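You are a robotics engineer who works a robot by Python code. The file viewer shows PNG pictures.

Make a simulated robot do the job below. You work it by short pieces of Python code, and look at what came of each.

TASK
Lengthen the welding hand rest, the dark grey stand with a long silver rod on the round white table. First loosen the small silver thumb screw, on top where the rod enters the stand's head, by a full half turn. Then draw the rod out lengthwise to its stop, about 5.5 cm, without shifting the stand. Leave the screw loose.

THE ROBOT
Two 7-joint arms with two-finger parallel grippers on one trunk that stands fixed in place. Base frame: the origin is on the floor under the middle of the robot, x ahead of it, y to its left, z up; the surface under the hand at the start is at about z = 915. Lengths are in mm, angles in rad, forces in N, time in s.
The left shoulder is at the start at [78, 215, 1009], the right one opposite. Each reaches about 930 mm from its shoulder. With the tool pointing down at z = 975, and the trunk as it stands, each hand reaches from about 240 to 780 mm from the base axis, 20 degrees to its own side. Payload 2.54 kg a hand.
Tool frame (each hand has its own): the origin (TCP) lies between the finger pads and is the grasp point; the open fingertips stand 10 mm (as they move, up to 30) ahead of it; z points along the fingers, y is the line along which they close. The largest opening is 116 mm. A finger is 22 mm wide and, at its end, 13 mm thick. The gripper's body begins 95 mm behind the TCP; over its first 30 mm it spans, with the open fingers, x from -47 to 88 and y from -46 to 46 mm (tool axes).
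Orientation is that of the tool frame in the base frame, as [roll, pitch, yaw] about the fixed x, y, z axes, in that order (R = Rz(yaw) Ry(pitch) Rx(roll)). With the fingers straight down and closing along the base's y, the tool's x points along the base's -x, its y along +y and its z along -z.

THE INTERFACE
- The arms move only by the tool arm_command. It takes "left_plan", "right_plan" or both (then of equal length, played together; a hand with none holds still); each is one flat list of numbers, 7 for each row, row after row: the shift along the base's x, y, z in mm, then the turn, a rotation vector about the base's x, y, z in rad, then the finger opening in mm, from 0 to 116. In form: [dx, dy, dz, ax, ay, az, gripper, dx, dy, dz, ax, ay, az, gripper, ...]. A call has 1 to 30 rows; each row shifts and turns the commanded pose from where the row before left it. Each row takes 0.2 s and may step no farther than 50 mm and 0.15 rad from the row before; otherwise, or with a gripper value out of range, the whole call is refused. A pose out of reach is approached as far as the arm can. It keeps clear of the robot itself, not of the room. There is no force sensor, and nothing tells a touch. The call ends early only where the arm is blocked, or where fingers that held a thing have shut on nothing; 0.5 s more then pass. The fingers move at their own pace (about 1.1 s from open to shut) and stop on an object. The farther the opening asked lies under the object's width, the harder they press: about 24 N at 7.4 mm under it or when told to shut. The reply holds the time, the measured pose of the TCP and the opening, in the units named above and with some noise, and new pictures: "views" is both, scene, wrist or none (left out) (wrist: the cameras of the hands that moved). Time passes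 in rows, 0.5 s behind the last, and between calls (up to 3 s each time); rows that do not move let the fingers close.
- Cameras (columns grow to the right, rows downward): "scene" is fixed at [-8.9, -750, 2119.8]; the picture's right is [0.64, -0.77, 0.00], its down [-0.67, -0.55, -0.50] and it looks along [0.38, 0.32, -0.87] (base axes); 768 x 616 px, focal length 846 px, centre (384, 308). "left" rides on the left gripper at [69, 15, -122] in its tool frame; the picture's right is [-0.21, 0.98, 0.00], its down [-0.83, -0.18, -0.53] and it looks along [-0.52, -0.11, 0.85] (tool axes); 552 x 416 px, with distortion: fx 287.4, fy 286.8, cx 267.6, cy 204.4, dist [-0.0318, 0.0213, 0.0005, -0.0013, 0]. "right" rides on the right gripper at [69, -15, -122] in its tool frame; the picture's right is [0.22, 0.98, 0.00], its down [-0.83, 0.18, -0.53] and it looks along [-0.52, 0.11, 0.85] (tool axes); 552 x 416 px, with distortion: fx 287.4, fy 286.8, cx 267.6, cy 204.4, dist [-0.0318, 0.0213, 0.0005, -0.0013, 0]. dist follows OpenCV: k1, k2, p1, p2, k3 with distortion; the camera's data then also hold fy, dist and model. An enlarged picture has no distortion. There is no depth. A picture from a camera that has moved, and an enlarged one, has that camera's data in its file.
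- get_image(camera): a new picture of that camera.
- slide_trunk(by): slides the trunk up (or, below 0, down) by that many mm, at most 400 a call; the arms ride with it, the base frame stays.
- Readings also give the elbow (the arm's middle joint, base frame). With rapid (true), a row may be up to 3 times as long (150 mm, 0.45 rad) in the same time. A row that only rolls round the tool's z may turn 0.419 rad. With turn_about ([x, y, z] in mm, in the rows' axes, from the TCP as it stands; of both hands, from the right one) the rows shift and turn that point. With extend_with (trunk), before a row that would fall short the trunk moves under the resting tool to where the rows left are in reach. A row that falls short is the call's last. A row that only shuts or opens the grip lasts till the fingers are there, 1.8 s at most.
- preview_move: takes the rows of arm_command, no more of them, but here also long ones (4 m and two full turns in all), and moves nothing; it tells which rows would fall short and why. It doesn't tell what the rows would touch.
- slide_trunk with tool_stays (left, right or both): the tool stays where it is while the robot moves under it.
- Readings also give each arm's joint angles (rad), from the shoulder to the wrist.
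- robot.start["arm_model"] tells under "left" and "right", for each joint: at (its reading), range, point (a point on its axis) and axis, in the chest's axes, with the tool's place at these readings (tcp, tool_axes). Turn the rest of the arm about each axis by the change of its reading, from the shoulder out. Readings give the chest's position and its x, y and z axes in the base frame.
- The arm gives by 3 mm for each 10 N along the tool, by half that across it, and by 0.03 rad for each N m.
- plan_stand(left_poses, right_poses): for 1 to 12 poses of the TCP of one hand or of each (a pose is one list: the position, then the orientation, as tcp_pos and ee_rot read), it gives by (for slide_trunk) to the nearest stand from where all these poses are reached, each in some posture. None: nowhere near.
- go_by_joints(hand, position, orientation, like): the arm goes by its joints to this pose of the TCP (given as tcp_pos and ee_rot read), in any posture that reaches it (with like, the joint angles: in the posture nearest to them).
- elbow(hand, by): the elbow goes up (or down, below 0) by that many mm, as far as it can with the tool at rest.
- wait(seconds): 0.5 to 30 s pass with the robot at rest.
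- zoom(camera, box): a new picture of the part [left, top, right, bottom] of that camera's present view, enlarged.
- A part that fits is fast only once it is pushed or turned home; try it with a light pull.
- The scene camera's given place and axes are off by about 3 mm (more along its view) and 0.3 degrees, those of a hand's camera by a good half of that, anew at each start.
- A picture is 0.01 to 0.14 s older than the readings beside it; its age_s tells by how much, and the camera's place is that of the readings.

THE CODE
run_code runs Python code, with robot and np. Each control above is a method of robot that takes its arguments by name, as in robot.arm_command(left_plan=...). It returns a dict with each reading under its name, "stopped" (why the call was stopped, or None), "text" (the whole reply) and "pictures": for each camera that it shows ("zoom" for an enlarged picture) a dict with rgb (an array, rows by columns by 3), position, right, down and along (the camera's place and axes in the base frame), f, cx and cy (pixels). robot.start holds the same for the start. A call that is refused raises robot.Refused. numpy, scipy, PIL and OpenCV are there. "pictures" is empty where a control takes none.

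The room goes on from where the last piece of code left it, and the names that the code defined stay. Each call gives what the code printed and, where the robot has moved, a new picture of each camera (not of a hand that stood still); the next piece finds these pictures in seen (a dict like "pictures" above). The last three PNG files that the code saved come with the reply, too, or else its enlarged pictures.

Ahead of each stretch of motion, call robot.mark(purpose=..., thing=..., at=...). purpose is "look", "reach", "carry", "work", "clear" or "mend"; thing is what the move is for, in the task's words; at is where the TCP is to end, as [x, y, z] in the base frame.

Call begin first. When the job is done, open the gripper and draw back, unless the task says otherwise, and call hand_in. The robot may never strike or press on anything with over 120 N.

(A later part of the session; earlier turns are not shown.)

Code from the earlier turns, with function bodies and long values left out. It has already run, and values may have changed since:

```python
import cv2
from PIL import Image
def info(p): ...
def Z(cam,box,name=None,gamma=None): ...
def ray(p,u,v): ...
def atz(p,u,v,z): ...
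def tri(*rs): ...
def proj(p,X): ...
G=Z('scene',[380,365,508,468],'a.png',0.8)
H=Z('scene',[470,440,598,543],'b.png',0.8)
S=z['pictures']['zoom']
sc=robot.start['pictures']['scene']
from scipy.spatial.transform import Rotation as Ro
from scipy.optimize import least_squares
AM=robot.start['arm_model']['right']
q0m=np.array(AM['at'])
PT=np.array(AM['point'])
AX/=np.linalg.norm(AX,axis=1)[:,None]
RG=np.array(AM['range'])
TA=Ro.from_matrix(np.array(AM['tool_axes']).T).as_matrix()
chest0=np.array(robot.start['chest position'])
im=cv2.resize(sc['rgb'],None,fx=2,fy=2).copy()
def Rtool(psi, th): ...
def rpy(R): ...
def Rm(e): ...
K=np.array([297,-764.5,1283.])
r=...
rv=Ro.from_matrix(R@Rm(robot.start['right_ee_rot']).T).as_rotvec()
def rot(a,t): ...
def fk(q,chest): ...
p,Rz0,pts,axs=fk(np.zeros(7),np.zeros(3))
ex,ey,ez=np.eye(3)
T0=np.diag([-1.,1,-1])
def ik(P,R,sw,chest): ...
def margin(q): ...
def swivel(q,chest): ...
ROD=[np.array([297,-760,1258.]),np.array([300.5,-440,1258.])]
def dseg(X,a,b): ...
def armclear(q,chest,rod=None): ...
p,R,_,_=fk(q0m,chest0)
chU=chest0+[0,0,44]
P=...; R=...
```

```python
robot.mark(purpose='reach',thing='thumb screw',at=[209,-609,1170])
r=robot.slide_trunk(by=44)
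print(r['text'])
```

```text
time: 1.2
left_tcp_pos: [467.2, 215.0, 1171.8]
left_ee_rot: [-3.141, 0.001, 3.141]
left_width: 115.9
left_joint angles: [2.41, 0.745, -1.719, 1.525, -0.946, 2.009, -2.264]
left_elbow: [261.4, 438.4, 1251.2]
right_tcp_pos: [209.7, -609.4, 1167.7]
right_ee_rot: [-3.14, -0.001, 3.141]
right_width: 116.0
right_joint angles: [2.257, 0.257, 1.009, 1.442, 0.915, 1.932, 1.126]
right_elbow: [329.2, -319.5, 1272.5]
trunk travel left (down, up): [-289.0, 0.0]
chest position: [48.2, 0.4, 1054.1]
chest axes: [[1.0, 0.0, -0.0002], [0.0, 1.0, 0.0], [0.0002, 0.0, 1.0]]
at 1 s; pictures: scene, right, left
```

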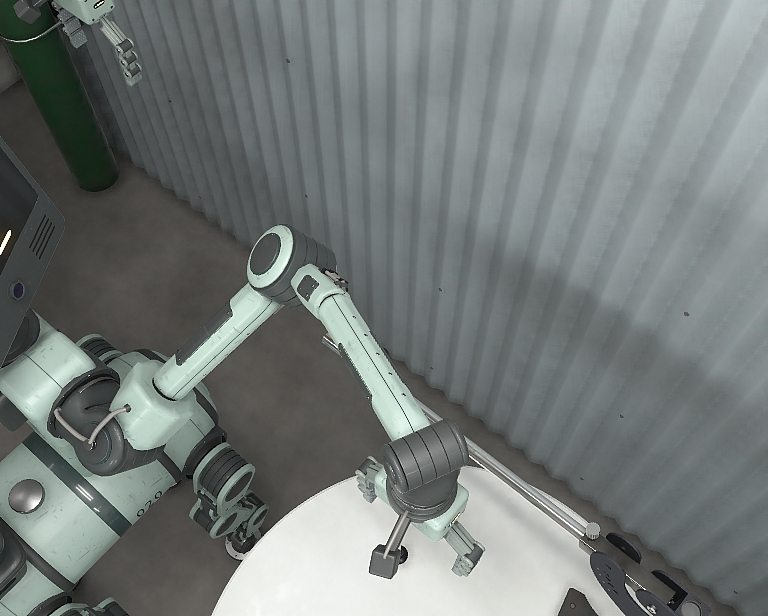

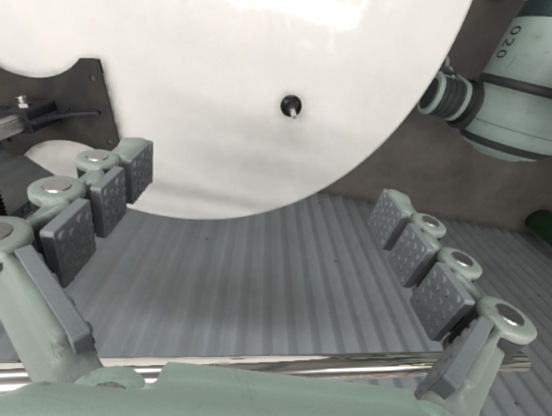

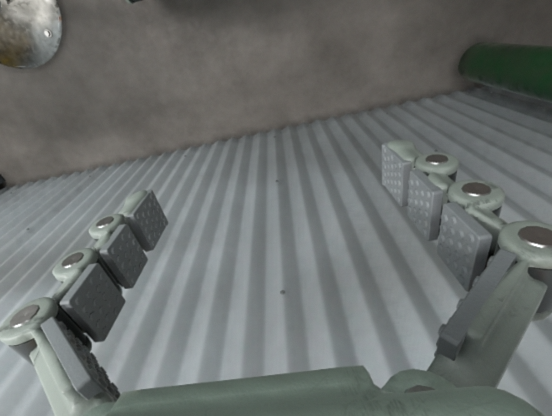

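```python
S1=dict(seen);last=r
T1=Z('scene',[270,290,398,393],'a.png',0.8)
T2=Z('right',[412,311,552,416],'b.png',0.8)
T3=Z('right',[0,290,170,416],'c.png',0.8)
for t in (T1,T2,T3):print(info(t))
```

```text
{'position': array([  -8.9, -750. , 2119.8]), 'right': array([ 0.638, -0.77 ,  0.   ]), 'down': array([-0.668, -0.553, -0.497]), 'along': array([ 0.383,  0.317, -0.868]), 'f': 5060.9, 'cx': 683.0, 'cy': 107.7, 'age_s': 0.042}
{'position': array([ 141.5, -625.8, 1290.5]), 'right': array([-0.216,  0.977,  0.001]), 'down': array([0.826, 0.182, 0.533]), 'along': array([ 0.521,  0.116, -0.846]), 'f': 1118.2, 'cx': -568.2, 'cy': -418.8, 'age_s': 0.035}
{'position': array([ 141.5, -625.8, 1290.5]), 'right': array([-0.216,  0.977,  0.001]), 'down': array([0.826, 0.182, 0.533]), 'along': array([ 0.521,  0.116, -0.846]), 'f': 925.4, 'cx': 867.3, 'cy': -274.8, 'age_s': 0.035}
at 1 s; pictures: a.png, b.png, c.png
```

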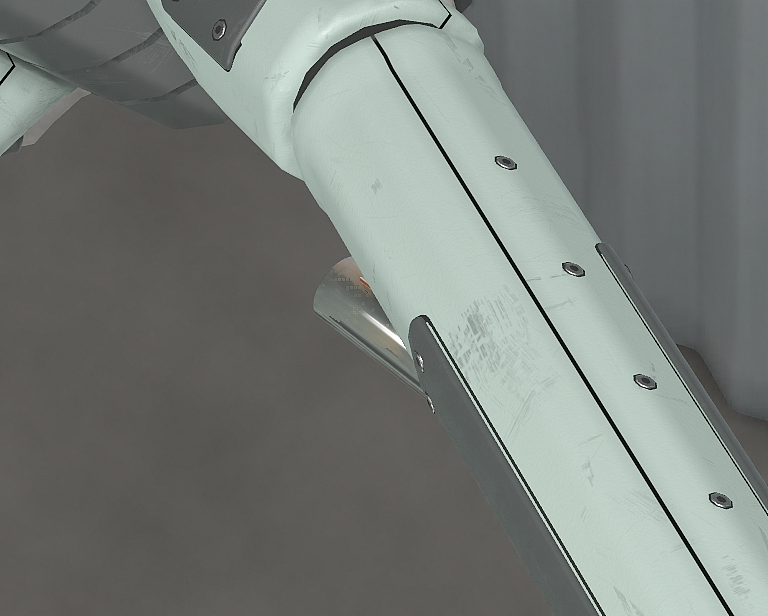

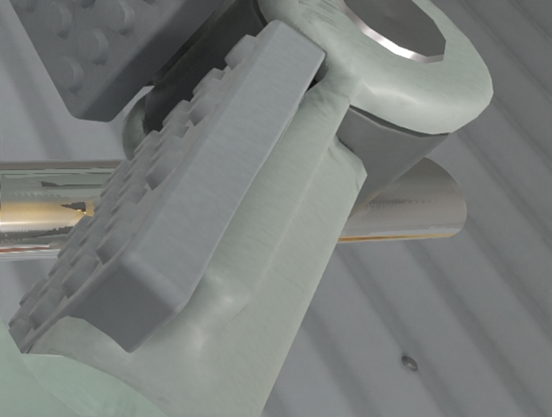

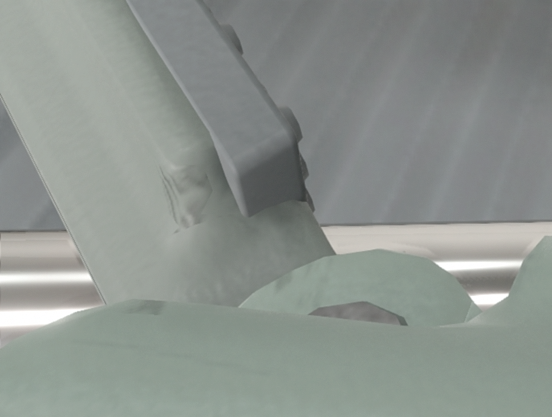

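```python
tip,res=tri(ray(T1,338,283),ray(T2,430,194));print(tip,res)
# rod silhouette rays
edges=[(G,100,110),(G,700,562),(G,200,287),(G,600,598),(H,100,72),(H,300,226),(H,650,497),(H,20,117),(H,80,164),(T1,320,316),(T1,410,384),(T2,10,161),(T2,110,160),(T2,20,260),(T2,350,242),(T2,440,237),(T3,20,231),(T3,350,225),(T3,540,221)]
def rodres(x):
    a=np.array([x[0],-760,x[1]]);b=np.array([x[2],-400,x[3]]);u=(b-a)/np.linalg.norm(b-a);o=[]
    for p,uu,vv in edges:
        oo,d=ray(p,uu,vv);n=np.cross(d,u);n/=np.linalg.norm(n);o.append(abs((a-oo)@n)-x[4])
    return o
s=least_squares(rodres,[tip[0]-4,tip[2],tip[0],tip[2],8]);print(s.x,s.fun)
for zz in (1225,1235,1245): print(atz(S,260,200,zz))
```

```text
[ 331.804 -367.095 1158.148] [3.6754297498795188, 3.6754297498793105]
[ 315.941 1200.269  332.907 1162.144    7.497] [ 0.485  1.454  0.592  0.733  0.596  0.412 -0.11   0.707  0.781  0.135
 -0.156 -1.973 -0.812  3.809 -1.207 -2.775  1.475 -1.165 -2.982]
[ 320.116 -765.637 1225.   ]
[ 316.439 -765.462 1235.   ]
[ 312.762 -765.288 1245.   ]
at 1 s; pictures: none, as the robot has not moved
```

```python
sg=[1,1,-1,-1,1,1,1,-1,-1,-1,-1,-1,-1,1,1,1,-1,-1,-1]
def rodres(x):
    a=np.array([x[0],-760,x[1]]);b=np.array([x[2],-400,x[3]]);u=(b-a)/np.linalg.norm(b-a);o=[]
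    for (p,uu,vv),g in zip(edges,sg):
        oo,d=ray(p,uu,vv);n=np.cross(d,u);n/=np.linalg.norm(n);o.append(-g*((a-oo)@n)-x[4])
    return o
s=least_squares(rodres,[300,1240,tip[0],tip[2],8]);print(s.x,s.fun)
u=np.array([s.x[2]-s.x[0],360,s.x[3]-s.x[1]]);u/=np.linalg.norm(u);print(u,np.degrees(np.arcsin(u[2])),np.degrees(np.arctan2(u[1],u[0])))
T4=Z('right',[0,50,150,163],'a.png',0.6)
T5=Z('right',[150,300,420,416],'b.png',0.8)
```

```text
[ 305.935 1227.29   333.98  1160.526    8.069] [-0.39   0.84   0.103 -0.089 -0.027 -0.121 -0.487 -0.081 -0.057  0.148
 -0.231  0.189  0.037  0.119  0.054  0.016 -0.006 -0.04   0.022]
[ 0.076  0.98  -0.182] -10.475329507086766 85.54537810372368
at 1 s; pictures: a.png, b.png
```

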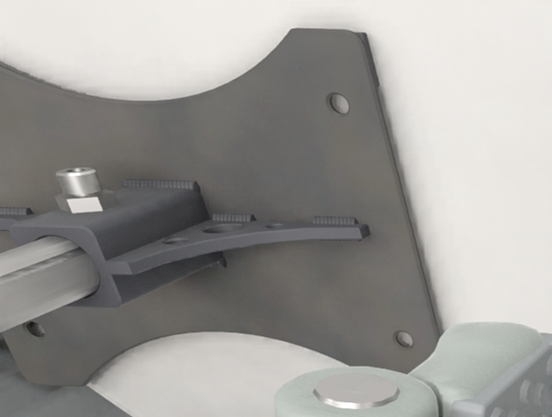

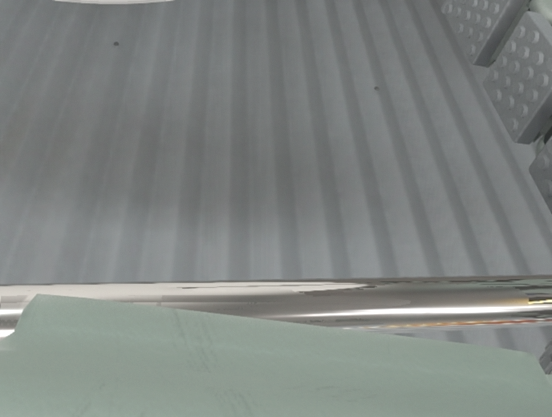

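```python
U=u.copy();A0=np.array([s.x[0],-760,s.x[1]])
def setframe(U):
    V=np.cross(U,ez);V/=np.linalg.norm(V);N=np.cross(V,U);return V,N,np.stack([V,U,N],1)
V,N,HF=setframe(U)
o,d=ray(S,260,200);KT=o+d*((A0-o)@V)/(d@V);print(KT,(KT-A0)@HF)
K=KT-6*N
ROD=[A0,A0+400*U]
def Rg(psi,th): return HF@Rtool(psi,th)
for th in (20,30,40,50,60):
  for psi in (20,30,40,50,70,90,110,130,150,170,190,210):
    R=Rg(psi,th);P=K-20*R[:,2];st=''
    for sw in range(-30,166,15):
        qs=[q for q in ik(P,R,np.radians(sw),chU) if margin(q)>0.02]
        st+=('%4d'%armclear(qs[0],chU)+('a' if qs[0][1]<np.pi/2 else 'b')) if qs else '    .'
    print(th,'%3d'%psi,st,'%d'%np.linalg.norm(P-235*R[:,2]-chU-[30,-215,0]))
print('      ',''.join('%5d'%k for k in range(-30,166,15)))
```

```text
[ 305.549 -764.945 1264.615] [  0.    -11.663  35.801]
20  20     .    .    .    .    .    .    .    .    .    .    .    .    .    . 724
20  30     .    .    .    .    .    .    .    .    .    .    .    .    .    . 711
20  40     .    .    .    .    .    .    .    .    .    .    .    .    .    . 697
20  50  128b 128a 122a 110a  96a  82a  69a  56a  46a  40a  39a    .    .    . 684
20  70     . 126a 126a 126a 126a 113a  88a  62a  38a  17a   3a    .    .    . 661
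20  90     .    . 125a 125a 125a 125a  98a  68a  39a  12a  -7a    .    .    . 645
20 110     .    .    . 126a 126a 126a 103a  71a  39a  11a  -7a    .    .    . 637
20 130     .    .    . 128a 128a 128a 104a  72a  42a  17a    .    .    .    . 639
20 150     .    .    . 131a 131a 131a 103a  75a  50a  33a    .    .    .    . 651
20 170  133b    .    . 133a 133a 125a 104a  85a  71a    .    .    .    .    . 671
20 190     .    .    .    .    .    .    .    .    .    .    .    .    .    . 696
20 210     .    .    .    .    .    .    .    .    .    .    .    .    .    . 722
30  20     .    .    .    .    .    .    .    .    .    .    .    .    .    . 725
30  30     .    .    .    .    .    .    .    .    .    .    .    .    .    . 705
30  40  113b 110b 101a  89a  77a  64a  51a  39a  29a  23a  20a  23a    .    . 686
30  50  121b 121a 121a 121a 116a  94a  71a  48a  25a   5a -11a -17a    .    . 666
30  70     .    . 116a 116a 116a 116a  97a  64a  31a   1a -26a -49a -47a    . 631
30  90     .    .    . 114a 114a 114a 113a  74a  35a   0a -30a -44a    .    . 605
30 110     .    .    . 116a 116a 116a 115a  73a  32a  -4a -40a -47a    .    . 593
30 130     .    .    . 121a 121a 121a 110a  69a  29a  -7a -30a    .    .    . 596
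30 150     .    .    . 127a 127a 127a 106a  67a  32a   5a    .    .    .    . 615
30 170     .    .    . 130a 130a 130a 104a  75a  51a    .    .    .    .    . 646
30 190  132b 132b 132b 132a 132a 128a 117a    .    .    .    .    .    .    . 683
30 210     .    .    .    .    .    .    .    .    .    .    .    .    .    . 722
40  20     .    .    .    .    .    .    .    .    .    .    .    .    .    . 724
40  30     .    .    .    .    .    .    .    .    .    .    .    .    .    . 699
40  40  117b    . 117a 104a  88a  69a  49a  29a  10a  -7a -22a -28a -23a    . 673
40  50     .    . 111a 111a 111a 100a  73a  46a  18a  -5a -26a -39a -41a    . 648
40  70     .    . 102a 102a 102a 102a 102a  79a  43a   9a -10a -17a -10a -23a 601
40  90     .    .    .  98a  98a  98a  98a  92a  51a  12a  -8a  -9a -20a    . 566
40 110     .    .    . 102a 102a 102a 102a  84a  36a  -5a -28a -26a    .    . 549
40 130     .    .    . 111a 111a 111a 111a  65a  19a -23a -45a    .    .    . 554
40 150     .    .    . 121a 121a 121a 102a  58a  15a -18a    .    .    .    . 579
40 170     .    .    . 127a 127a 127a  99a  63a    .    .    .    .    .    . 621
40 190  130b 130b 130b 130b 130a 130a 111a    .    .    .    .    .    .    . 670
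40 210     .    .    .    .    .    .    .    .    .    .    .    .    .    . 721
50  20     .    .    .    .    .    .    .    .    .    .    .    .    .    . 722
50  30     .    .    .    .    .    .    .    .    .    .    .    .    .    . 692
50  40  108b    . 108a 108a  90a  69a  46a  23a   2a -16a -29a -34a -35a -32a 661
50  50     .    . 100a 100a 100a 100a  79a  52a  25a   2a  -7a -11a  -5a   0a 630
50  70     .    .  85a  85a  85a  85a  85a  85a  66a  38a  23a  19a  16a   3a 572
50  90     .    .    .  79a  79a  79a  79a  79a  75a  42a  22a   9a  -6a -21a 528
50 110     .    .    .  85a  85a  85a  85a  85a  50a  12a   0a -21a -31a    . 506
50 130     .    .    . 100a 100a 100a 100a  62a  10a -22a -32a -15a    .    . 512
50 150     .    .    . 115a 115a 115a  95a  45a  -4a -36a    .    .    .    . 545
50 170     .    .    .    . 124a 124a  91a  49a    .    .    .    .    .    . 596
50 190  127b 127b 127b 127b 127a 127a 104a    .    .    .    .    .    .    . 657
50 210     .    .    .    .    .    .    .    .    .    .    .    .    .    . 718
60  20     .    .    .    .    .    .    .    .    .    .    .    .    .    . 719
60  30     .  50b  44b  34a  22a  10a  -3a -16a -28a -40a -46a -41a -38a -39a 685
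60  40   98b    .  98a  98a  87a  66a  45a  24a   5a  -6a -13a  -8a  -2a   5a 649
60  50     .    .  87a  87a  87a  87a  85a  62a  42a  27a  21a  21a  26a  30a 614
60  70     .    .  66a  66a  66a  66a  66a  66a  66a  61a  44a  40a  35a  25a 546
60  90     .    .    .  57a  57a  57a  57a  57a  57a  48a  26a  16a   0a -19a 492
60 110     .    .    .    .  66a  66a  66a  66a  61a  21a  -4a -22a -13a  14a 465
60 130     .    .    .  87a  87a  87a  87a  56a   5a -16a -36a  -2a  36a    . 473
60 150     .    .    . 108a 108a 108a  84a  29a -24a -47a    .    .    .    . 513
60 170     .    .    .    . 120a 120a  79a  34a    .    .    .    .    .    . 574
60 190  123b 123b 123b 123b 123a 123a    .    .    .    .    .    .    .    . 645
60 210     .    .    .    .    .    .    .    .    .    .    .    .    .    . 714
         -30  -15    0   15   30   45   60   75   90  105  120  135  150  165
at 1 s; pictures: none, as the robot has not moved
```

```python
def pose(r): return np.array(r['right_tcp_pos'],float),Rm(r['right_ee_rot'])
def rows_from(path,P0,R0):
    rows=[]
    for P,R,g in path:
        rows+=list(map(float,P-P0))+list(map(float,Ro.from_matrix(R@R0.T).as_rotvec()))+[float(g)];P0,R0=P,R
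    return rows
def slerp(R0,R1,t): return Ro.from_rotvec(t*Ro.from_matrix(R1@R0.T).as_rotvec()).as_matrix()@R0
def boxpts(x,y,z,st=6):
    g=[np.linspace(a,b,max(2,int((b-a)/st)+1)) for a,b in (x,y,z)];return np.stack(np.meshgrid(*g),-1).reshape(-1,3)
def handpts(w):
    h=w/2
    return np.vstack([boxpts((-12,12),(h,h+25),(-40,30)),boxpts((-12,12),(-h-25,-h),(-40,30)),boxpts((-15,15),(-max(h+30,55),max(h+30,55)),(-95,-40)),boxpts((-47,88),(-46,46),(-150,-95),10)])
HEAD=[A0-20*U,A0-150*U]
def handclear(P,R,w):
    X=handpts(w)@R.T+P
    return min(dseg(X,*ROD).min()-8,dseg(X,*HEAD).min()-30,dseg(X,KT-7*N,KT-25*N).min()-10)
def report(path,sw=60):
    for P,R,g in path:
        ok=[k for k in range(0,140,5) if any(margin(q)>0.02 for q in ik(P,R,np.radians(k),chU))]
        print(P.round(0),'hand %.0f'%handclear(P,R,g),'sw',(min(ok),max(ok)) if ok else None,'arm@60,80,100',[int(armclear(ik(P,R,np.radians(k),chU)[0],chU)) for k in (60,80,100)] if ok else None)
Pc,Rc=pose(last);Pc=np.array([209.5,-609.6,1169.5]);Rc=np.diag([-1.,1,-1])
TH=27;PS0=58
R1=Rg(PS0,TH);P1=K-20*R1[:,2]+18*N-22*R1[:,2]
Cc=np.array([215,-665,1330.])
n=16;path=[]
for i in range(1,n+1):
    t=i/n;t=0.5*t+0.5*(3*t*t-2*t**3)
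    path.append(((1-t)**2*Pc+2*t*(1-t)*Cc+t*t*P1,slerp(Rc,R1,1-(1-t)**1.6),36))
report(path)
print(robot.preview_move(right_plan=rows_from(path,Pc,Rc))['text'])
```

```text
[ 210. -614. 1181.] hand 76 sw (15, 80) arm@60,80,100 [102, 42, -15]
[ 211. -619. 1195.] hand 73 sw (15, 80) arm@60,80,100 [109, 48, -8]
[ 213. -626. 1211.] hand 72 sw (15, 85) arm@60,80,100 [116, 55, 0]
[ 216. -633. 1227.] hand 67 sw (15, 90) arm@60,80,100 [119, 61, 7]
[ 220. -641. 1244.] hand 63 sw (15, 90) arm@60,80,100 [122, 67, 16]
[ 225. -650. 1259.] hand 57 sw (15, 95) arm@60,80,100 [124, 72, 23]
[ 231. -660. 1273.] hand 53 sw (10, 100) arm@60,80,100 [125, 75, 29]
[ 239. -670. 1285.] hand 51 sw (10, 105) arm@60,80,100 [125, 78, 34]
[ 248. -680. 1295.] hand 47 sw (5, 110) arm@60,80,100 [123, 79, 38]
[ 258. -691. 1302.] hand 36 sw (5, 115) arm@60,80,100 [121, 78, 40]
[ 269. -701. 1308.] hand 28 sw (0, 120) arm@60,80,100 [117, 77, 41]
[ 280. -711. 1311.] hand 24 sw (0, 125) arm@60,80,100 [112, 75, 41]
[ 291. -720. 1312.] hand 24 sw (0, 130) arm@60,80,100 [106, 72, 40]
[ 301. -728. 1312.] hand 23 sw (0, 130) arm@60,80,100 [100, 69, 40]
[ 310. -735. 1311.] hand 22 sw (0, 135) arm@60,80,100 [94, 65, 40]
[ 318. -741. 1310.] hand 24 sw (0, 135) arm@60,80,100 [87, 62, 40]
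every row is in reach
at 1 s; pictures: scene
```

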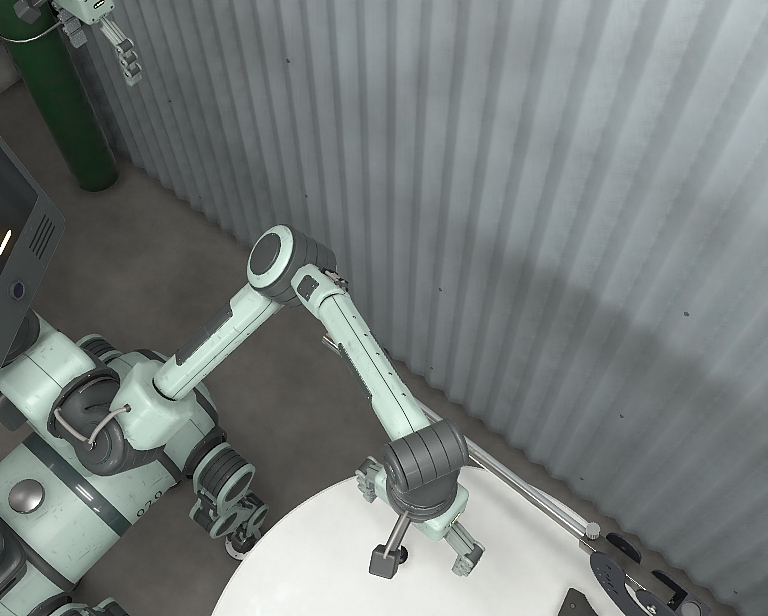

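```python
LOG=[]
def run(path,**kw):
    global Pc,Rc,last
    r=robot.arm_command(right_plan=rows_from(path,Pc,Rc),**kw)
    Pc,Rc=path[-1][0].copy(),path[-1][1].copy();last=r;LOG.append((Pc,Rc,r));status(r);return r
def status(r):
    P,R=pose(r);q=np.array(r['right_joint angles']);ch=np.array(r['chest position'])
    pf,Rf,_,_=fk(q,np.array([48,0,ch[2]]))
    print('t',r['time'],'stopped',r['stopped'],'P',P,'err',P-Pc,'fkerr',pf-Pc,'rot err',Ro.from_matrix(R@Rc.T).as_rotvec(),'w',r['right_width'])
    print('  q',q,'sw %.0f'%np.degrees(swivel(q,ch)),'clear %.0f'%armclear(q,ch),'chest',ch)
path=[(a,b,30) for a,b,c in path];path_in=path
robot.mark(purpose='reach',thing='thumb screw',at=list(map(float,P1)))
r=run(path[:8])
```

```text
t 3.2 stopped None P [ 238.2 -670.9 1285.3] err [-1.064 -0.77   0.357] fkerr [-0.264 -0.993  1.089] rot err [ 0.001  0.002 -0.   ] w 29.4
  q [2.402 0.225 1.089 1.002 0.674 1.758 0.824] sw 74 clear 93 chest [  47.9    0.5 1054.3]
at 3 s; pictures: scene, right
```

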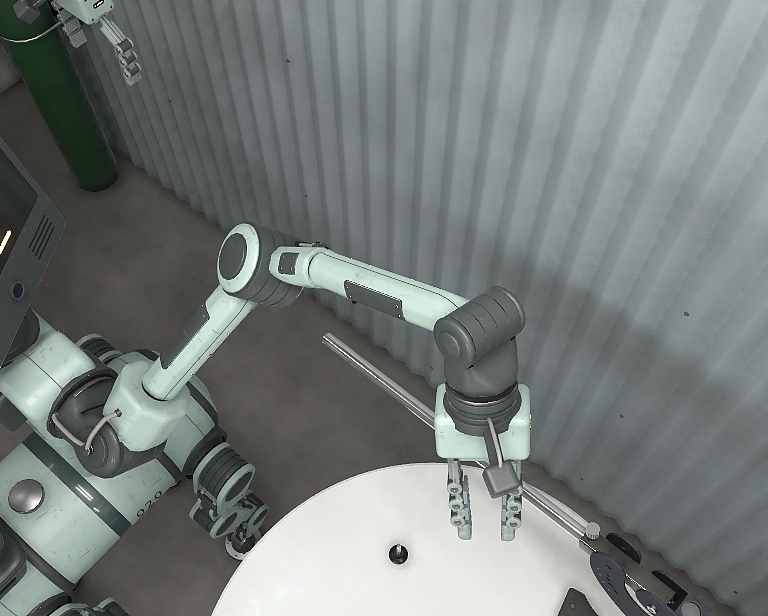

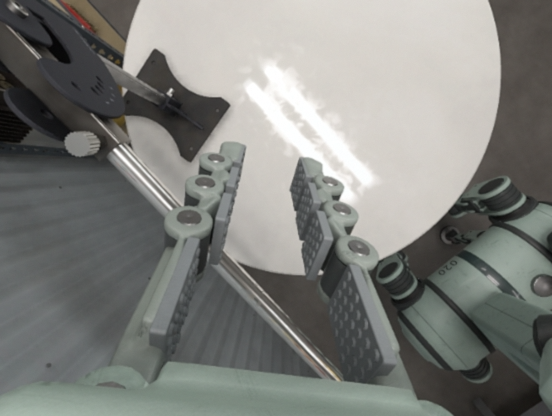

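```python
S2=dict(seen);r2=last;PR2=(Pc.copy(),Rc.copy())
U1=Z('right',[45,105,137,174],'a.png',0.8)
U2=Z('scene',[425,455,553,558],'b.png',0.9)
U3=Z('right',[190,115,360,243],'c.png',0.9)
TIP0=Z('scene',[270,290,398,393]);BASE0=Z('scene',[530,513,658,616]);COL0=Z('scene',[640,513,768,616])
for t in (U1,U2,U3):print(info(t))
print(proj(U1,KT))
```

```text
{'position': array([ 224.8, -677.4, 1424.4]), 'right': array([-0.733,  0.679, -0.042]), 'down': array([0.669, 0.731, 0.132]), 'along': array([ 0.12 ,  0.069, -0.99 ]), 'f': 1696.9, 'cx': 1326.3, 'cy': 596.4, 'age_s': 0.032}
{'position': array([  -8.9, -750. , 2119.8]), 'right': array([ 0.638, -0.77 ,  0.   ]), 'down': array([-0.668, -0.553, -0.497]), 'along': array([ 0.383,  0.317, -0.868]), 'f': 5060.9, 'cx': -244.0, 'cy': -879.1, 'age_s': 0.04}
{'position': array([ 224.8, -677.4, 1424.4]), 'right': array([-0.733,  0.679, -0.042]), 'down': array([0.669, 0.731, 0.132]), 'along': array([ 0.12 ,  0.069, -0.99 ]), 'f': 928.1, 'cx': 251.3, 'cy': 291.4, 'age_s': 0.032}
[[153.142 270.559]]
at 3 s; pictures: a.png, b.png, c.png
```

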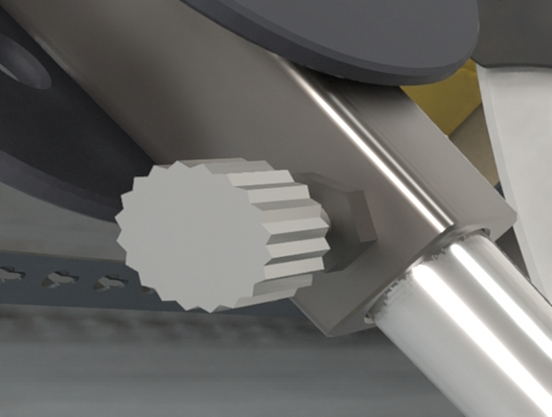

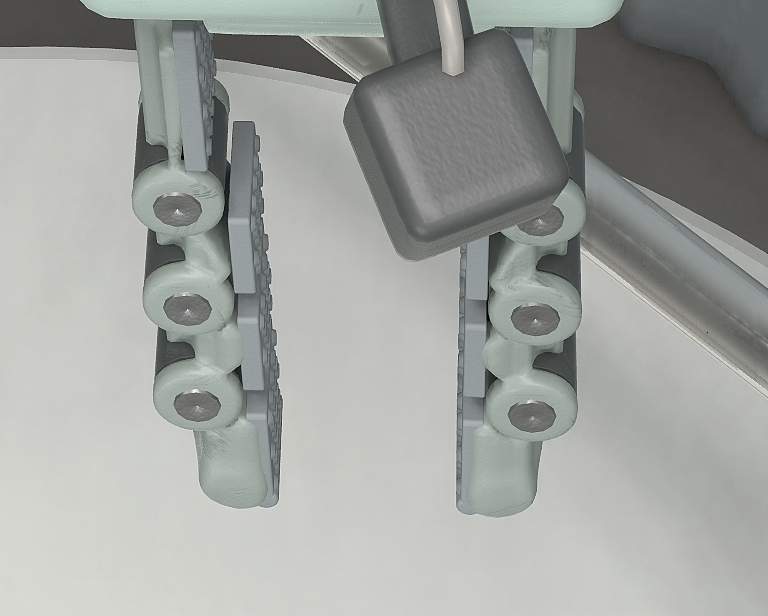

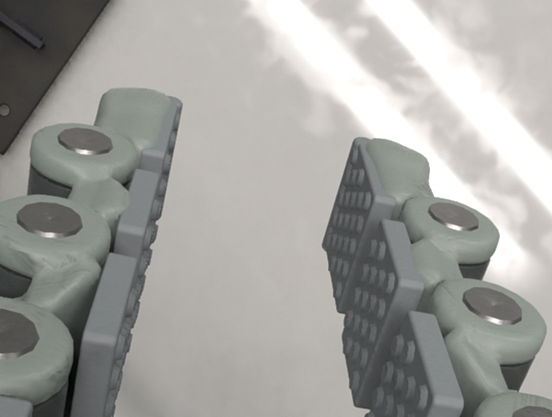

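```python
P,R=pose(r2)
def toolray(p,u,v,P,R):
    o,d=ray(p,u,v);return R.T@(o-P),R.T@d
def onpl(od,ax,val):
    o,d=od;return o+d*(val-o[ax])/d[ax]
print(toolray(U3,0,0,P,R)[0], R.T@np.stack([U3['right'],U3['down'],U3['along']],1))
for nm,uv,x in [('R+',(355,138),11),('R-',(322,245),-11),('L+',(182,99),11),('R2+',(377,197),11),('R2-',(338,310),-11),('pinL',(85,139),14),('pinR',(454,213),14)]:
    od=toolray(U3,*uv,P,R);print(nm,onpl(od,0,x),onpl(od,0,x*0.9),onpl(od,1,15 if uv[0]>260 else -15))
for nm,uv,x in [('R+',(278,505),11),('L+',(459,512),11),('pinR',(197,407),14),('pinL',(532,417),14)]:
    od=toolray(U2,*uv,P,R);print(nm,onpl(od,0,x),od[1])
print(tri(ray(U1,193,236),ray(S,260,200)))
print(tri(ray(U1,455,226),ray(S,180,267)))
print(tri(ray(U1,517,217),ray(S,173,310)))
```

```text
[  69.011  -15.436 -120.706] [[ 0.214 -0.826 -0.522]
 [ 0.977  0.181  0.114]
 [ 0.001 -0.534  0.845]]
R+ [11.    15.512 29.222] [ 9.9   16.098 32.065] [11.959 15.    26.743]
R- [-11.     15.41   29.652] [-9.9   14.986 27.585] [-9.936 15.    27.653]
L+ [ 11.    -14.953  30.625] [  9.9   -14.944  33.495] [ 16.616 -15.     15.976]
R2+ [11.    16.844  7.01 ] [ 9.9   17.456  9.432] [14.313 15.    -0.285]
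R2- [-11.     16.748   8.172] [-9.9   16.306  6.4  ] [-6.654 15.     1.171]
pinL [ 14.    -27.258   0.209] [ 12.6   -27.559   3.286] [  71.038  -15.    -125.163]
pinR [14.    26.867  0.217] [12.6   27.943  3.294] [ 29.432  15.    -33.705]
R+ [11.    10.09  24.841] [-0.648  0.045  0.814]
L+ [ 11.    -20.051  25.194] [-0.651  0.009  0.819]
pinR [14.    22.401 -3.302] [-0.658  0.06   0.797]
pinL [ 14.    -32.16   -3.183] [-0.664 -0.005  0.805]
(array([ 303.686, -765.399, 1262.887]), [2.3853178672262474, 2.3853178672263833])
(array([ 294.462, -761.107, 1235.127]), [2.9425382027762783, 2.9425382027762033])
(array([ 293.787, -764.392, 1217.515]), [2.566848300616171, 2.566848300616061])
at 3 s; pictures: none, as the robot has not moved
```

```python
dS=R@np.array([0,4.8,3.8]);dv=ray(U2,360,450)[1];dv/=np.linalg.norm(dv);dS-=dv*(dS@dv);print(dS)
def SC(p):
    p=dict(p);p['position']=p['position']+dS;return p
print(tri(ray(U1,193,236),ray(SC(S),260,200)))
print(tri(ray(U1,455,226),ray(SC(S),180,267)))
print(tri(ray(U1,517,217),ray(SC(S),173,310)))
print(tri(ray(SC(T1),338,283),ray(T2,430,194)))
U4=Z('right',[95,130,215,220],'a.png',0.8)
U5=Z('right',[215,250,385,378],'b.png',0.8)
U6=Z('right',[0,10,210,168],'c.png',0.6)
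```

```text
[-4.603  2.359 -1.119]
(array([ 298.951, -762.556, 1268.105]), [0.28785585721024104, 0.2878558572105155])
(array([ 290.268, -758.655, 1239.989]), [0.598409473536016, 0.5984094735361053])
(array([ 289.798, -762.056, 1222.084]), [0.1598862629600876, 0.159886262960131])
(array([ 328.91 , -366.678, 1158.474]), [1.0722914136914201, 1.072291413691205])
at 3 s; pictures: a.png, b.png, c.png
```

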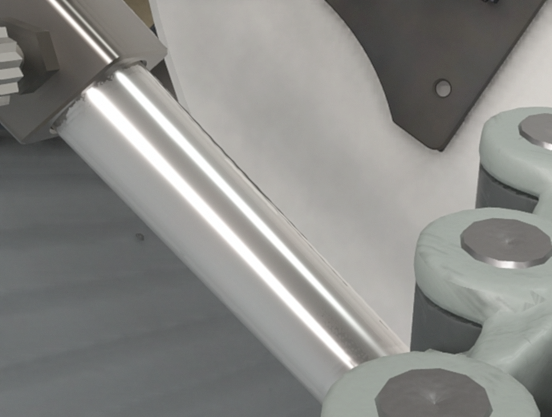

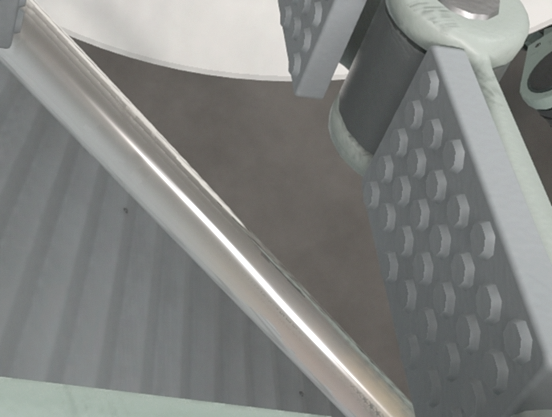

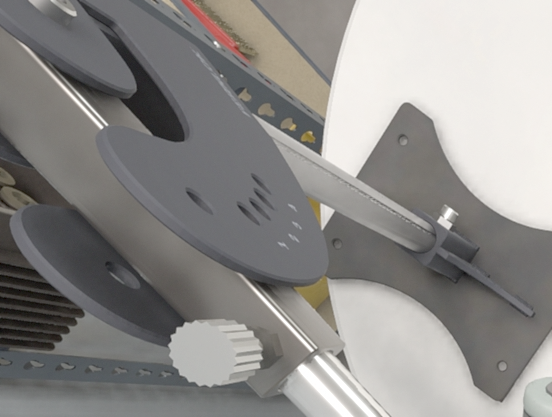

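```python
ed=[(SC(p) if p['f']>4000 else p,a,b,g) for (p,a,b),g in zip(edges,sg)]
ed+=[(U4,190,109,1),(U4,395,337,1),(U4,80,156,-1),(U4,310,381,-1),(U5,130,95,1),(U5,360,353,1),(U5,50,119,-1),(U5,320,395,-1)]
def rodres(x):
    a=np.array([x[0],-760,x[1]]);b=np.array([x[2],-400,x[3]]);u=(b-a)/np.linalg.norm(b-a);o=[]
    for (p,uu,vv,g) in ed:
        oo,d=ray(p,uu,vv);n=np.cross(d,u);n/=np.linalg.norm(n);o.append(-g*((a-oo)@n)-x[4])
    return o
s=least_squares(rodres,[300,1240,tip[0],tip[2],8]);print(s.x,s.fun)
U=np.array([s.x[2]-s.x[0],360,s.x[3]-s.x[1]]);U/=np.linalg.norm(U);print(U,np.degrees(np.arcsin(U[2])),np.degrees(np.arctan2(U[1],U[0])))
A0=np.array([s.x[0],-760,s.x[1]]);V,N,HF=setframe(U)
KT=tri(ray(U1,193,236),ray(SC(S),260,200))[0];print((KT-A0)@HF)
K=KT-6*N;ROD=[A0,A0+400*U];HEAD=[A0-45*U,A0-150*U]
def hray(p,u,v): return toolray(p,u,v,KT,HF)
print('corner',(tri(ray(U1,455,226),ray(SC(S),180,267))[0]-KT)@HF)
print('hole',(tri(ray(U6,199,201),ray(SC(S),350,430))[0]-KT)@HF)
for uv in [(326,265),(300,281),(250,266),(200,240),(150,200),(110,150),(110,128)]: print(onpl(hray(U6,*uv),0,-14.5))
for uv in [(240,380),(262,347),(300,346),(350,368),(400,408),(440,460)]: print(onpl(hray(SC(S),*uv),0,-14.5))
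```

```text
[ 305.472 1219.435  321.264 1169.996    2.007] [  8.344   7.201   4.028   5.512   6.553   5.722   4.138   5.352   5.618
   1.544   1.612   6.342   6.775   5.206   2.83    2.075   0.005   1.109
   1.918 -12.602 -10.961  -8.607  -7.843 -11.279  -7.671 -10.985 -11.938]
[ 0.043  0.99  -0.136] -7.812001764820932 87.4882813176415
[-6.403 -9.428 47.832]
corner [ -8.846   7.305 -27.376]
hole [-15.37  -31.017 -21.646]
[-14.5   -18.743 -68.233]
[-14.5   -10.467 -39.062]
[-14.5   -13.134 -19.104]
[-14.5   -18.798  -7.439]
[-14.5   -28.207  -2.733]
[-14.5   -41.454  -6.252]
[-14.5   -49.763 -15.569]
[-14.5   -10.475 -37.601]
[-14.5   -12.487 -16.826]
[-14.5   -18.541  -4.82 ]
[-14.5   -27.468   1.36 ]
[-14.5   -37.212   0.397]
[-14.5   -46.13   -8.241]
at 3 s; pictures: none, as the robot has not moved
```

```python
ed=ed[:19]+[(p,a,b,-g) for p,a,b,g in ed[19:]]
s=least_squares(rodres,[300,1240,tip[0],tip[2],8]);print(s.x,s.fun)
U=np.array([s.x[2]-s.x[0],360,s.x[3]-s.x[1]]);U/=np.linalg.norm(U);print(U,np.degrees(np.arcsin(U[2])),np.degrees(np.arctan2(U[1],U[0])))
A0=np.array([s.x[0],-760,s.x[1]]);V,N,HF=setframe(U)
print((KT-A0)@HF)
K=KT-6*N;ROD=[A0,A0+400*U];HEAD=[A0-45*U,A0-150*U]
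print('corner',(tri(ray(U1,455,226),ray(SC(S),180,267))[0]-KT)@HF)
print('corner2',(tri(ray(U1,517,217),ray(SC(S),173,310))[0]-KT)@HF)
hh=tri(ray(U6,199,201),ray(SC(S),350,430));h=(hh[0]-KT)@HF;print('hole',h,hh[1])
for uv in [(326,265),(300,281),(250,266),(200,240),(150,200),(110,150),(110,128)]: print(onpl(hray(U6,*uv),0,h[0]))
for uv in [(240,380),(262,347),(300,346),(350,368),(400,408),(440,460)]: print(onpl(hray(SC(S),*uv),0,h[0]))
```

```text
[ 298.962 1231.207  328.089 1163.39     8.024] [-0.359  1.146  0.019 -0.364  0.258  0.25   0.027 -0.338 -0.341  0.36
 -0.07  -0.053 -0.227 -0.127 -0.07  -0.068  0.021 -0.057 -0.028  0.328
 -0.403 -0.072 -1.448  1.436 -0.286  0.518 -0.055]
[ 0.079  0.98  -0.185] -10.634365244613578 85.374404472098
[ 0.194 -9.314 35.794]
corner [ -8.969   8.321 -27.044]
corner2 [ -9.163   8.258 -45.274]
hole [-14.117 -30.448 -23.248] [0.19395359934353634, 0.1939535993434613]
[-14.117 -15.24  -66.862]
[-14.117  -8.869 -38.989]
[-14.117 -12.506 -19.254]
[-14.117 -18.567  -7.526]
[-14.117 -27.775  -2.495]
[-14.117 -40.032  -5.326]
[-14.117 -47.235 -13.93 ]
[-14.117  -9.231 -37.589]
[-14.117 -12.246 -17.04 ]
[-14.117 -18.957  -4.899]
[-14.117 -28.299   1.65 ]
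[-14.117 -38.113   1.217]
[-14.117 -46.709  -6.782]
at 3 s; pictures: none, as the robot has not moved
```

```python
TH=30;PS0=46;DPS=99
GT=np.array([-0.3,0,21.5])
def grasp(psi,up=0):
    R=Rg(psi,TH);return KT-R@GT+up*N,R
P1,R1=grasp(PS0,27)
Cc=np.array([268,-705,1325.]);n=8;path=[]
for i in range(1,n+1):
    t=i/n;t=0.4*t+0.6*(3*t*t-2*t**3)
    path.append(((1-t)**2*Pc+2*t*(1-t)*Cc+t*t*P1,slerp(Rc,R1,t),25))
report(path)
p2=[grasp(PS0)+(25,)]+[grasp(PS0+DPS*k/14)+(25,) for k in range(1,15)]
report(p2)
print(robot.preview_move(right_plan=rows_from(path+p2,Pc,Rc))['text'])
print(ik(*grasp(PS0),np.radians(74),chU))
```

```text
[ 244. -675. 1291.] hand 46 sw (5, 105) arm@60,80,100 [119, 75, 34]
[ 251. -684. 1298.] hand 43 sw (5, 110) arm@60,80,100 [115, 74, 36]
[ 260. -695. 1306.] hand 32 sw (0, 110) arm@60,80,100 [109, 73, 39]
[ 271. -707. 1312.] hand 23 sw (0, 115) arm@60,80,100 [102, 70, 41]
[ 282. -719. 1315.] hand 19 sw (0, 120) arm@60,80,100 [92, 66, 42]
[ 293. -731. 1315.] hand 17 sw (0, 125) arm@60,80,100 [81, 60, 42]
[ 302. -741. 1313.] hand 15 sw (0, 130) arm@60,80,100 [71, 55, 44]
[ 307. -747. 1312.] hand 15 sw (0, 135) arm@60,80,100 [62, 52, 46]
[ 307. -752. 1285.] hand 3 sw (0, 135) arm@60,80,100 [65, 39, 16]
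[ 306. -751. 1285.] hand 3 sw (0, 135) arm@60,80,100 [77, 45, 14]
[ 305. -751. 1285.] hand 3 sw (0, 135) arm@60,80,100 [87, 49, 14]
[ 304. -750. 1285.] hand 3 sw (0, 135) arm@60,80,100 [96, 54, 15]
[ 303. -749. 1285.] hand 3 sw (0, 135) arm@60,80,100 [103, 58, 15]
[ 302. -749. 1285.] hand 3 sw (5, 135) arm@60,80,100 [110, 61, 16]
[ 300. -749. 1285.] hand 3 sw (5, 135) arm@60,80,100 [114, 63, 15]
[ 299. -749. 1285.] hand 3 sw (10, 135) arm@60,80,100 [116, 64, 14]
[ 298. -749. 1285.] hand 3 sw (10, 135) arm@60,80,100 [117, 63, 13]
[ 296. -749. 1285.] hand 3 sw (15, 135) arm@60,80,100 [117, 62, 11]
[ 295. -750. 1285.] hand 3 sw (15, 130) arm@60,80,100 [115, 60, 9]
[ 294. -750. 1285.] hand 3 sw (15, 125) arm@60,80,100 [113, 58, 7]
[ 293. -751. 1285.] hand 3 sw (15, 120) arm@60,80,100 [110, 57, 7]
[ 292. -752. 1285.] hand 3 sw (15, 115) arm@60,80,100 [109, 57, 8]
[ 291. -753. 1285.] hand 3 sw (15, 110) arm@60,80,100 [107, 56, 11]
every row is in reach
[array([ 2.371,  0.429,  1.226,  0.545, -2.59 , -1.71 , -2.128]), array([2.371, 0.429, 1.226, 0.545, 0.551, 1.71 , 1.014]), array([-0.771,  2.712, -1.916,  0.545, -2.59 , -1.71 , -2.128]), array([-0.771,  2.712, -1.916,  0.545,  0.551,  1.71 ,  1.014])]
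at 3 s; pictures: scene
```

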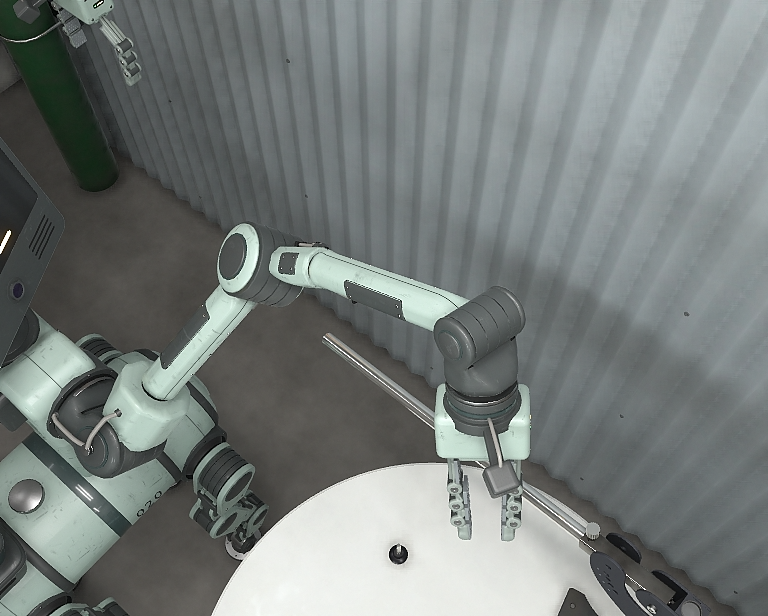

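```python
robot.mark(purpose='reach',thing='thumb screw',at=list(map(float,grasp(PS0)[0])))
r3=run(path);S3=r3['pictures'];PR3=(Pc.copy(),Rc.copy())
cam=robot.get_image(camera='right')['pictures']['right']
def ZX(cam,X,name=None,w=None,gamma=0.8):
    p=robot.get_image(camera=cam)['pictures'][cam]
    if cam=='scene': p=SC(p)
    u,v=proj(p,X)[0];Hh,Ww=p['rgb'].shape[:2];w=w or Ww/6;h=w*Hh/Ww
    l=min(max(u-w/2,0),Ww-w);t=min(max(v-h/2,0),Hh-h)
    return Z(cam,[int(l),int(t),int(l)+int(round(w)),min(Hh,int(t)+int(round(h)))],name,gamma)
W1=ZX('right',KT,'a.png');W2=ZX('right',KT-20*U,'b.png',w=200,gamma=0.6);W3=ZX('scene',KT,'c.png')
print(proj(W1,KT),info(W1))
```

```text
t 5.3 stopped None P [ 308.3 -748.6 1311.8] err [ 0.807 -1.267  0.105] fkerr [-0.106 -1.236  2.156] rot err [0.001 0.002 0.003] w 24.5
  q [2.44  0.546 1.066 0.253 0.675 1.871 1.058] sw 81 clear 54 chest [  48.     0.5 1054.3]
[[277.27  213.843]] {'position': array([ 320.5, -733.7, 1451.4]), 'right': array([-0.786,  0.618,  0.007]), 'down': array([ 0.614,  0.782, -0.106]), 'along': array([-0.071, -0.079, -0.994]), 'f': 1720.3, 'cx': 297.2, 'cy': 364.5, 'age_s': 0.04}
at 5 s; pictures: scene, right, a.png, b.png, c.png
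```

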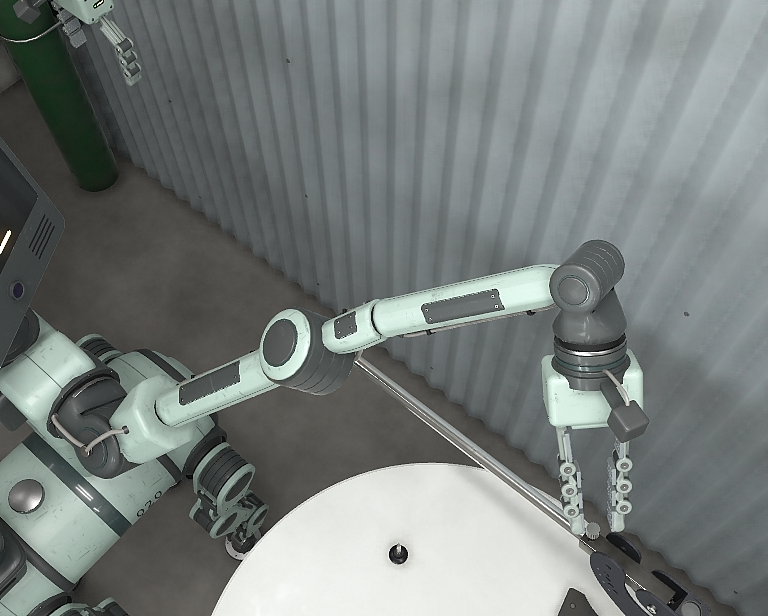

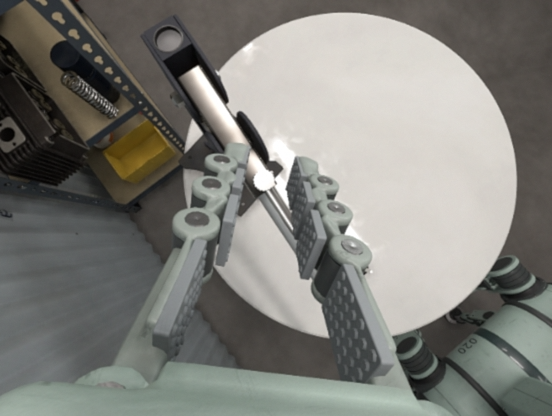

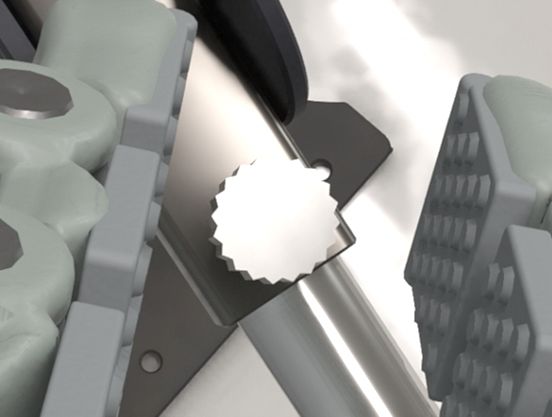

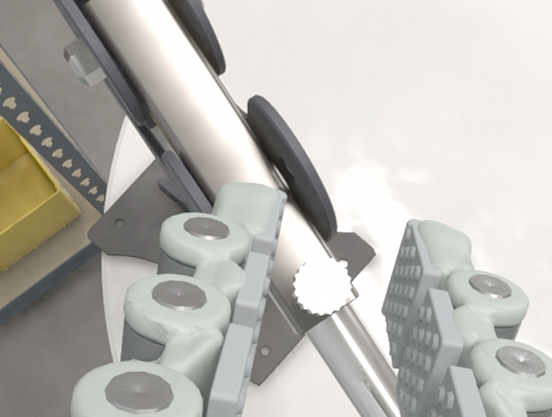

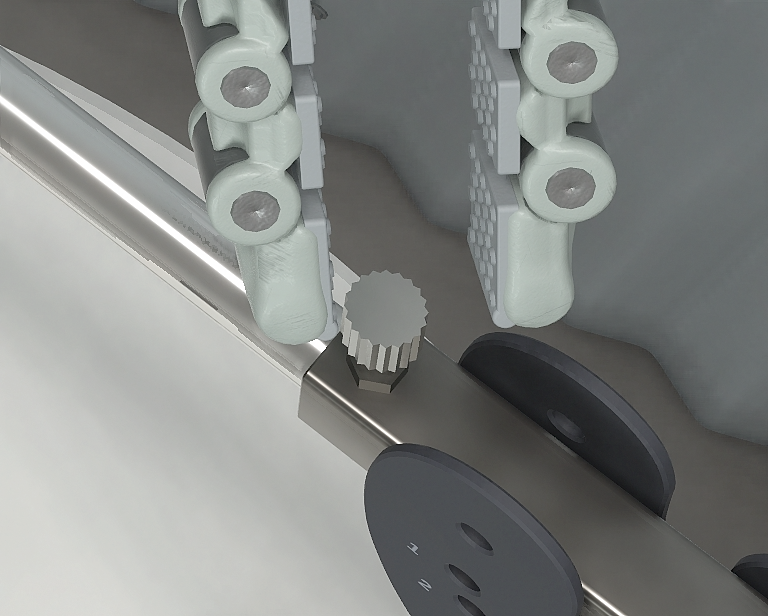

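```python
from scipy.ndimage import map_coordinates,gaussian_filter
from scipy.optimize import minimize
def star(c,ro,ri,ph,nt,m=4):
    a=ph+np.arange(2*nt+1)*np.pi/nt;rr=np.where(np.arange(2*nt+1)%2==0,ro,ri)
    return c+(rr*np.cos(a))[:,None]*V+(rr*np.sin(a))[:,None]*U
def fitknob(p,uv,nt=20,name=None,X0=None,ro0=7.1):
    X0=KT if X0 is None else X0
    g=gaussian_filter(p['rgb'].astype(float).mean(2)**0.6,0.9);gy,gx=np.gradient(g)
    o,d=ray(p,*uv);c0=o+d*((X0-o)@N)/(d@N)
    def sc_(x):
        q=proj(p,star(c0+x[0]*V+x[1]*U,x[2],x[2]*0.885,x[3],nt));e=q[1:]-q[:-1];nn=np.c_[e[:,1],-e[:,0]];nn/=np.linalg.norm(nn,axis=1)[:,None]
        tot=0
        for t in (0.25,0.5,0.75):
            w=q[:-1]+t*e;tot=tot+map_coordinates(gx,[w[:,1],w[:,0]],order=1)*nn[:,0]+map_coordinates(gy,[w[:,1],w[:,0]],order=1)*nn[:,1]
        return -np.sqrt(np.abs(tot)).mean()
    c=[(sc_([a,b,ro,ph]),[a,b,ro,ph]) for a in np.arange(-.6,.61,.2) for b in np.arange(-.6,.61,.2) for ro in (ro0-.2,ro0,ro0+.2) for ph in np.arange(8)*2*np.pi/nt/8]
    c.sort(key=lambda t:t[0])
    b=min((minimize(sc_,x,method='Nelder-Mead',options=dict(initial_simplex=np.array(x)+np.vstack([np.zeros(4),np.diag([.1,.1,.1,.02])]))) for _,x in c[:8]),key=lambda r:r.fun)
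    x=b.x;cc=c0+x[0]*V+x[1]*U
    if name:
        u0=proj(p,cc)[0];im=cv2.resize((255*(p['rgb']/255.)**.8).astype(np.uint8),None,fx=3,fy=3,interpolation=cv2.INTER_CUBIC)
        for w in proj(p,star(cc,x[2],x[2]*.885,x[3],nt))[::2]: cv2.circle(im,(int(w[0]*3+1),int(w[1]*3+1)),3,(255,0,0),-1)
        Image.fromarray(im).crop((int(u0[0]*3-390),int(u0[1]*3-330),int(u0[0]*3+390),int(u0[1]*3+330))).save(name)
    return dict(c=cc,uv=proj(p,cc)[0],r=round(x[2],3),ph=round(np.degrees(x[3])%(360/nt),1),score=round(-b.fun,3))
for nt in (18,20,22): print(nt,fitknob(U1,(193,236),nt))
f1=fitknob(U1,(193,236),name='a.png');f2=fitknob(W1,(278,217),name='b.png');f3=fitknob(SC(W3),(386,308),name='c.png')
print(f1,f2,f3,sep='\n')
print(tri(ray(U1,*f1['uv']),ray(W1,*f2['uv'])),tri(ray(U1,*f1['uv']),ray(W1,*f2['uv']),ray(SC(W3),*f3['uv'])))
P,R=pose(r3)
for nm,uv,x in [('R+',(463,75),11),('R-',(405,276),-11),('L+',(197,14),11)]:
    od=toolray(W1,*uv,P,R);print(nm,onpl(od,0,x))
for nm,uv,x in [('pinL',(206,227),14),('pinR',(491,285),14)]:
    od=toolray(W2,*uv,P,R);print(nm,onpl(od,0,x))
for nm,uv,x in [('pinR',(255,211),14),('pinL',(571,188),14)]:
    od=toolray(SC(W3),*uv,P,R);print(nm,onpl(od,0,x),od[1])
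print(toolray(W1,0,0,P,R)[0])
```

```text
18 {'c': array([ 298.289, -762.199, 1268.048]), 'uv': array([198.514, 236.349]), 'r': np.float64(7.35), 'ph': np.float64(13.0), 'score': np.float64(1.559)}
20 {'c': array([ 298.681, -762.448, 1268.088]), 'uv': array([193.519, 237.256]), 'r': np.float64(7.063), 'ph': np.float64(0.2), 'score': np.float64(2.324)}
22 {'c': array([ 298.175, -762.21 , 1268.052]), 'uv': array([199.204, 235.41 ]), 'r': np.float64(7.53), 'ph': np.float64(14.6), 'score': np.float64(1.685)}
{'c': array([ 298.681, -762.448, 1268.088]), 'uv': array([193.519, 237.256]), 'r': np.float64(7.063), 'ph': np.float64(0.2), 'score': np.float64(2.324)}
{'c': array([ 299.427, -762.238, 1268.038]), 'uv': array([275.621, 218.923]), 'r': np.float64(7.12), 'ph': np.float64(0.2), 'score': np.float64(2.925)}
{'c': array([ 299.168, -762.558, 1268.102]), 'uv': array([385.468, 308.373]), 'r': np.float64(7.081), 'ph': np.float64(0.3), 'score': np.float64(2.117)}
(array([ 299.175, -762.575, 1267.361]), [0.29858886504926857, 0.2985888650494641]) (array([ 299.226, -762.548, 1267.49 ]), [0.33854112179584533, 0.2751940746364653, 0.13302656225321208])
R+ [11.    14.289 31.236]
R- [-11.     14.191  30.582]
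L+ [ 11.    -11.442  32.663]
pinL [ 14.    -24.199   1.433]
pinR [14.    25.925  1.11 ]
pinR [14.    25.765  1.69 ] [-0.838 -0.107  0.627]
pinL [ 14.    -24.181   1.951] [-0.843 -0.169  0.631]
[  69.99   -14.754 -121.42 ]
at 5 s; pictures: a.png, b.png, c.png
```

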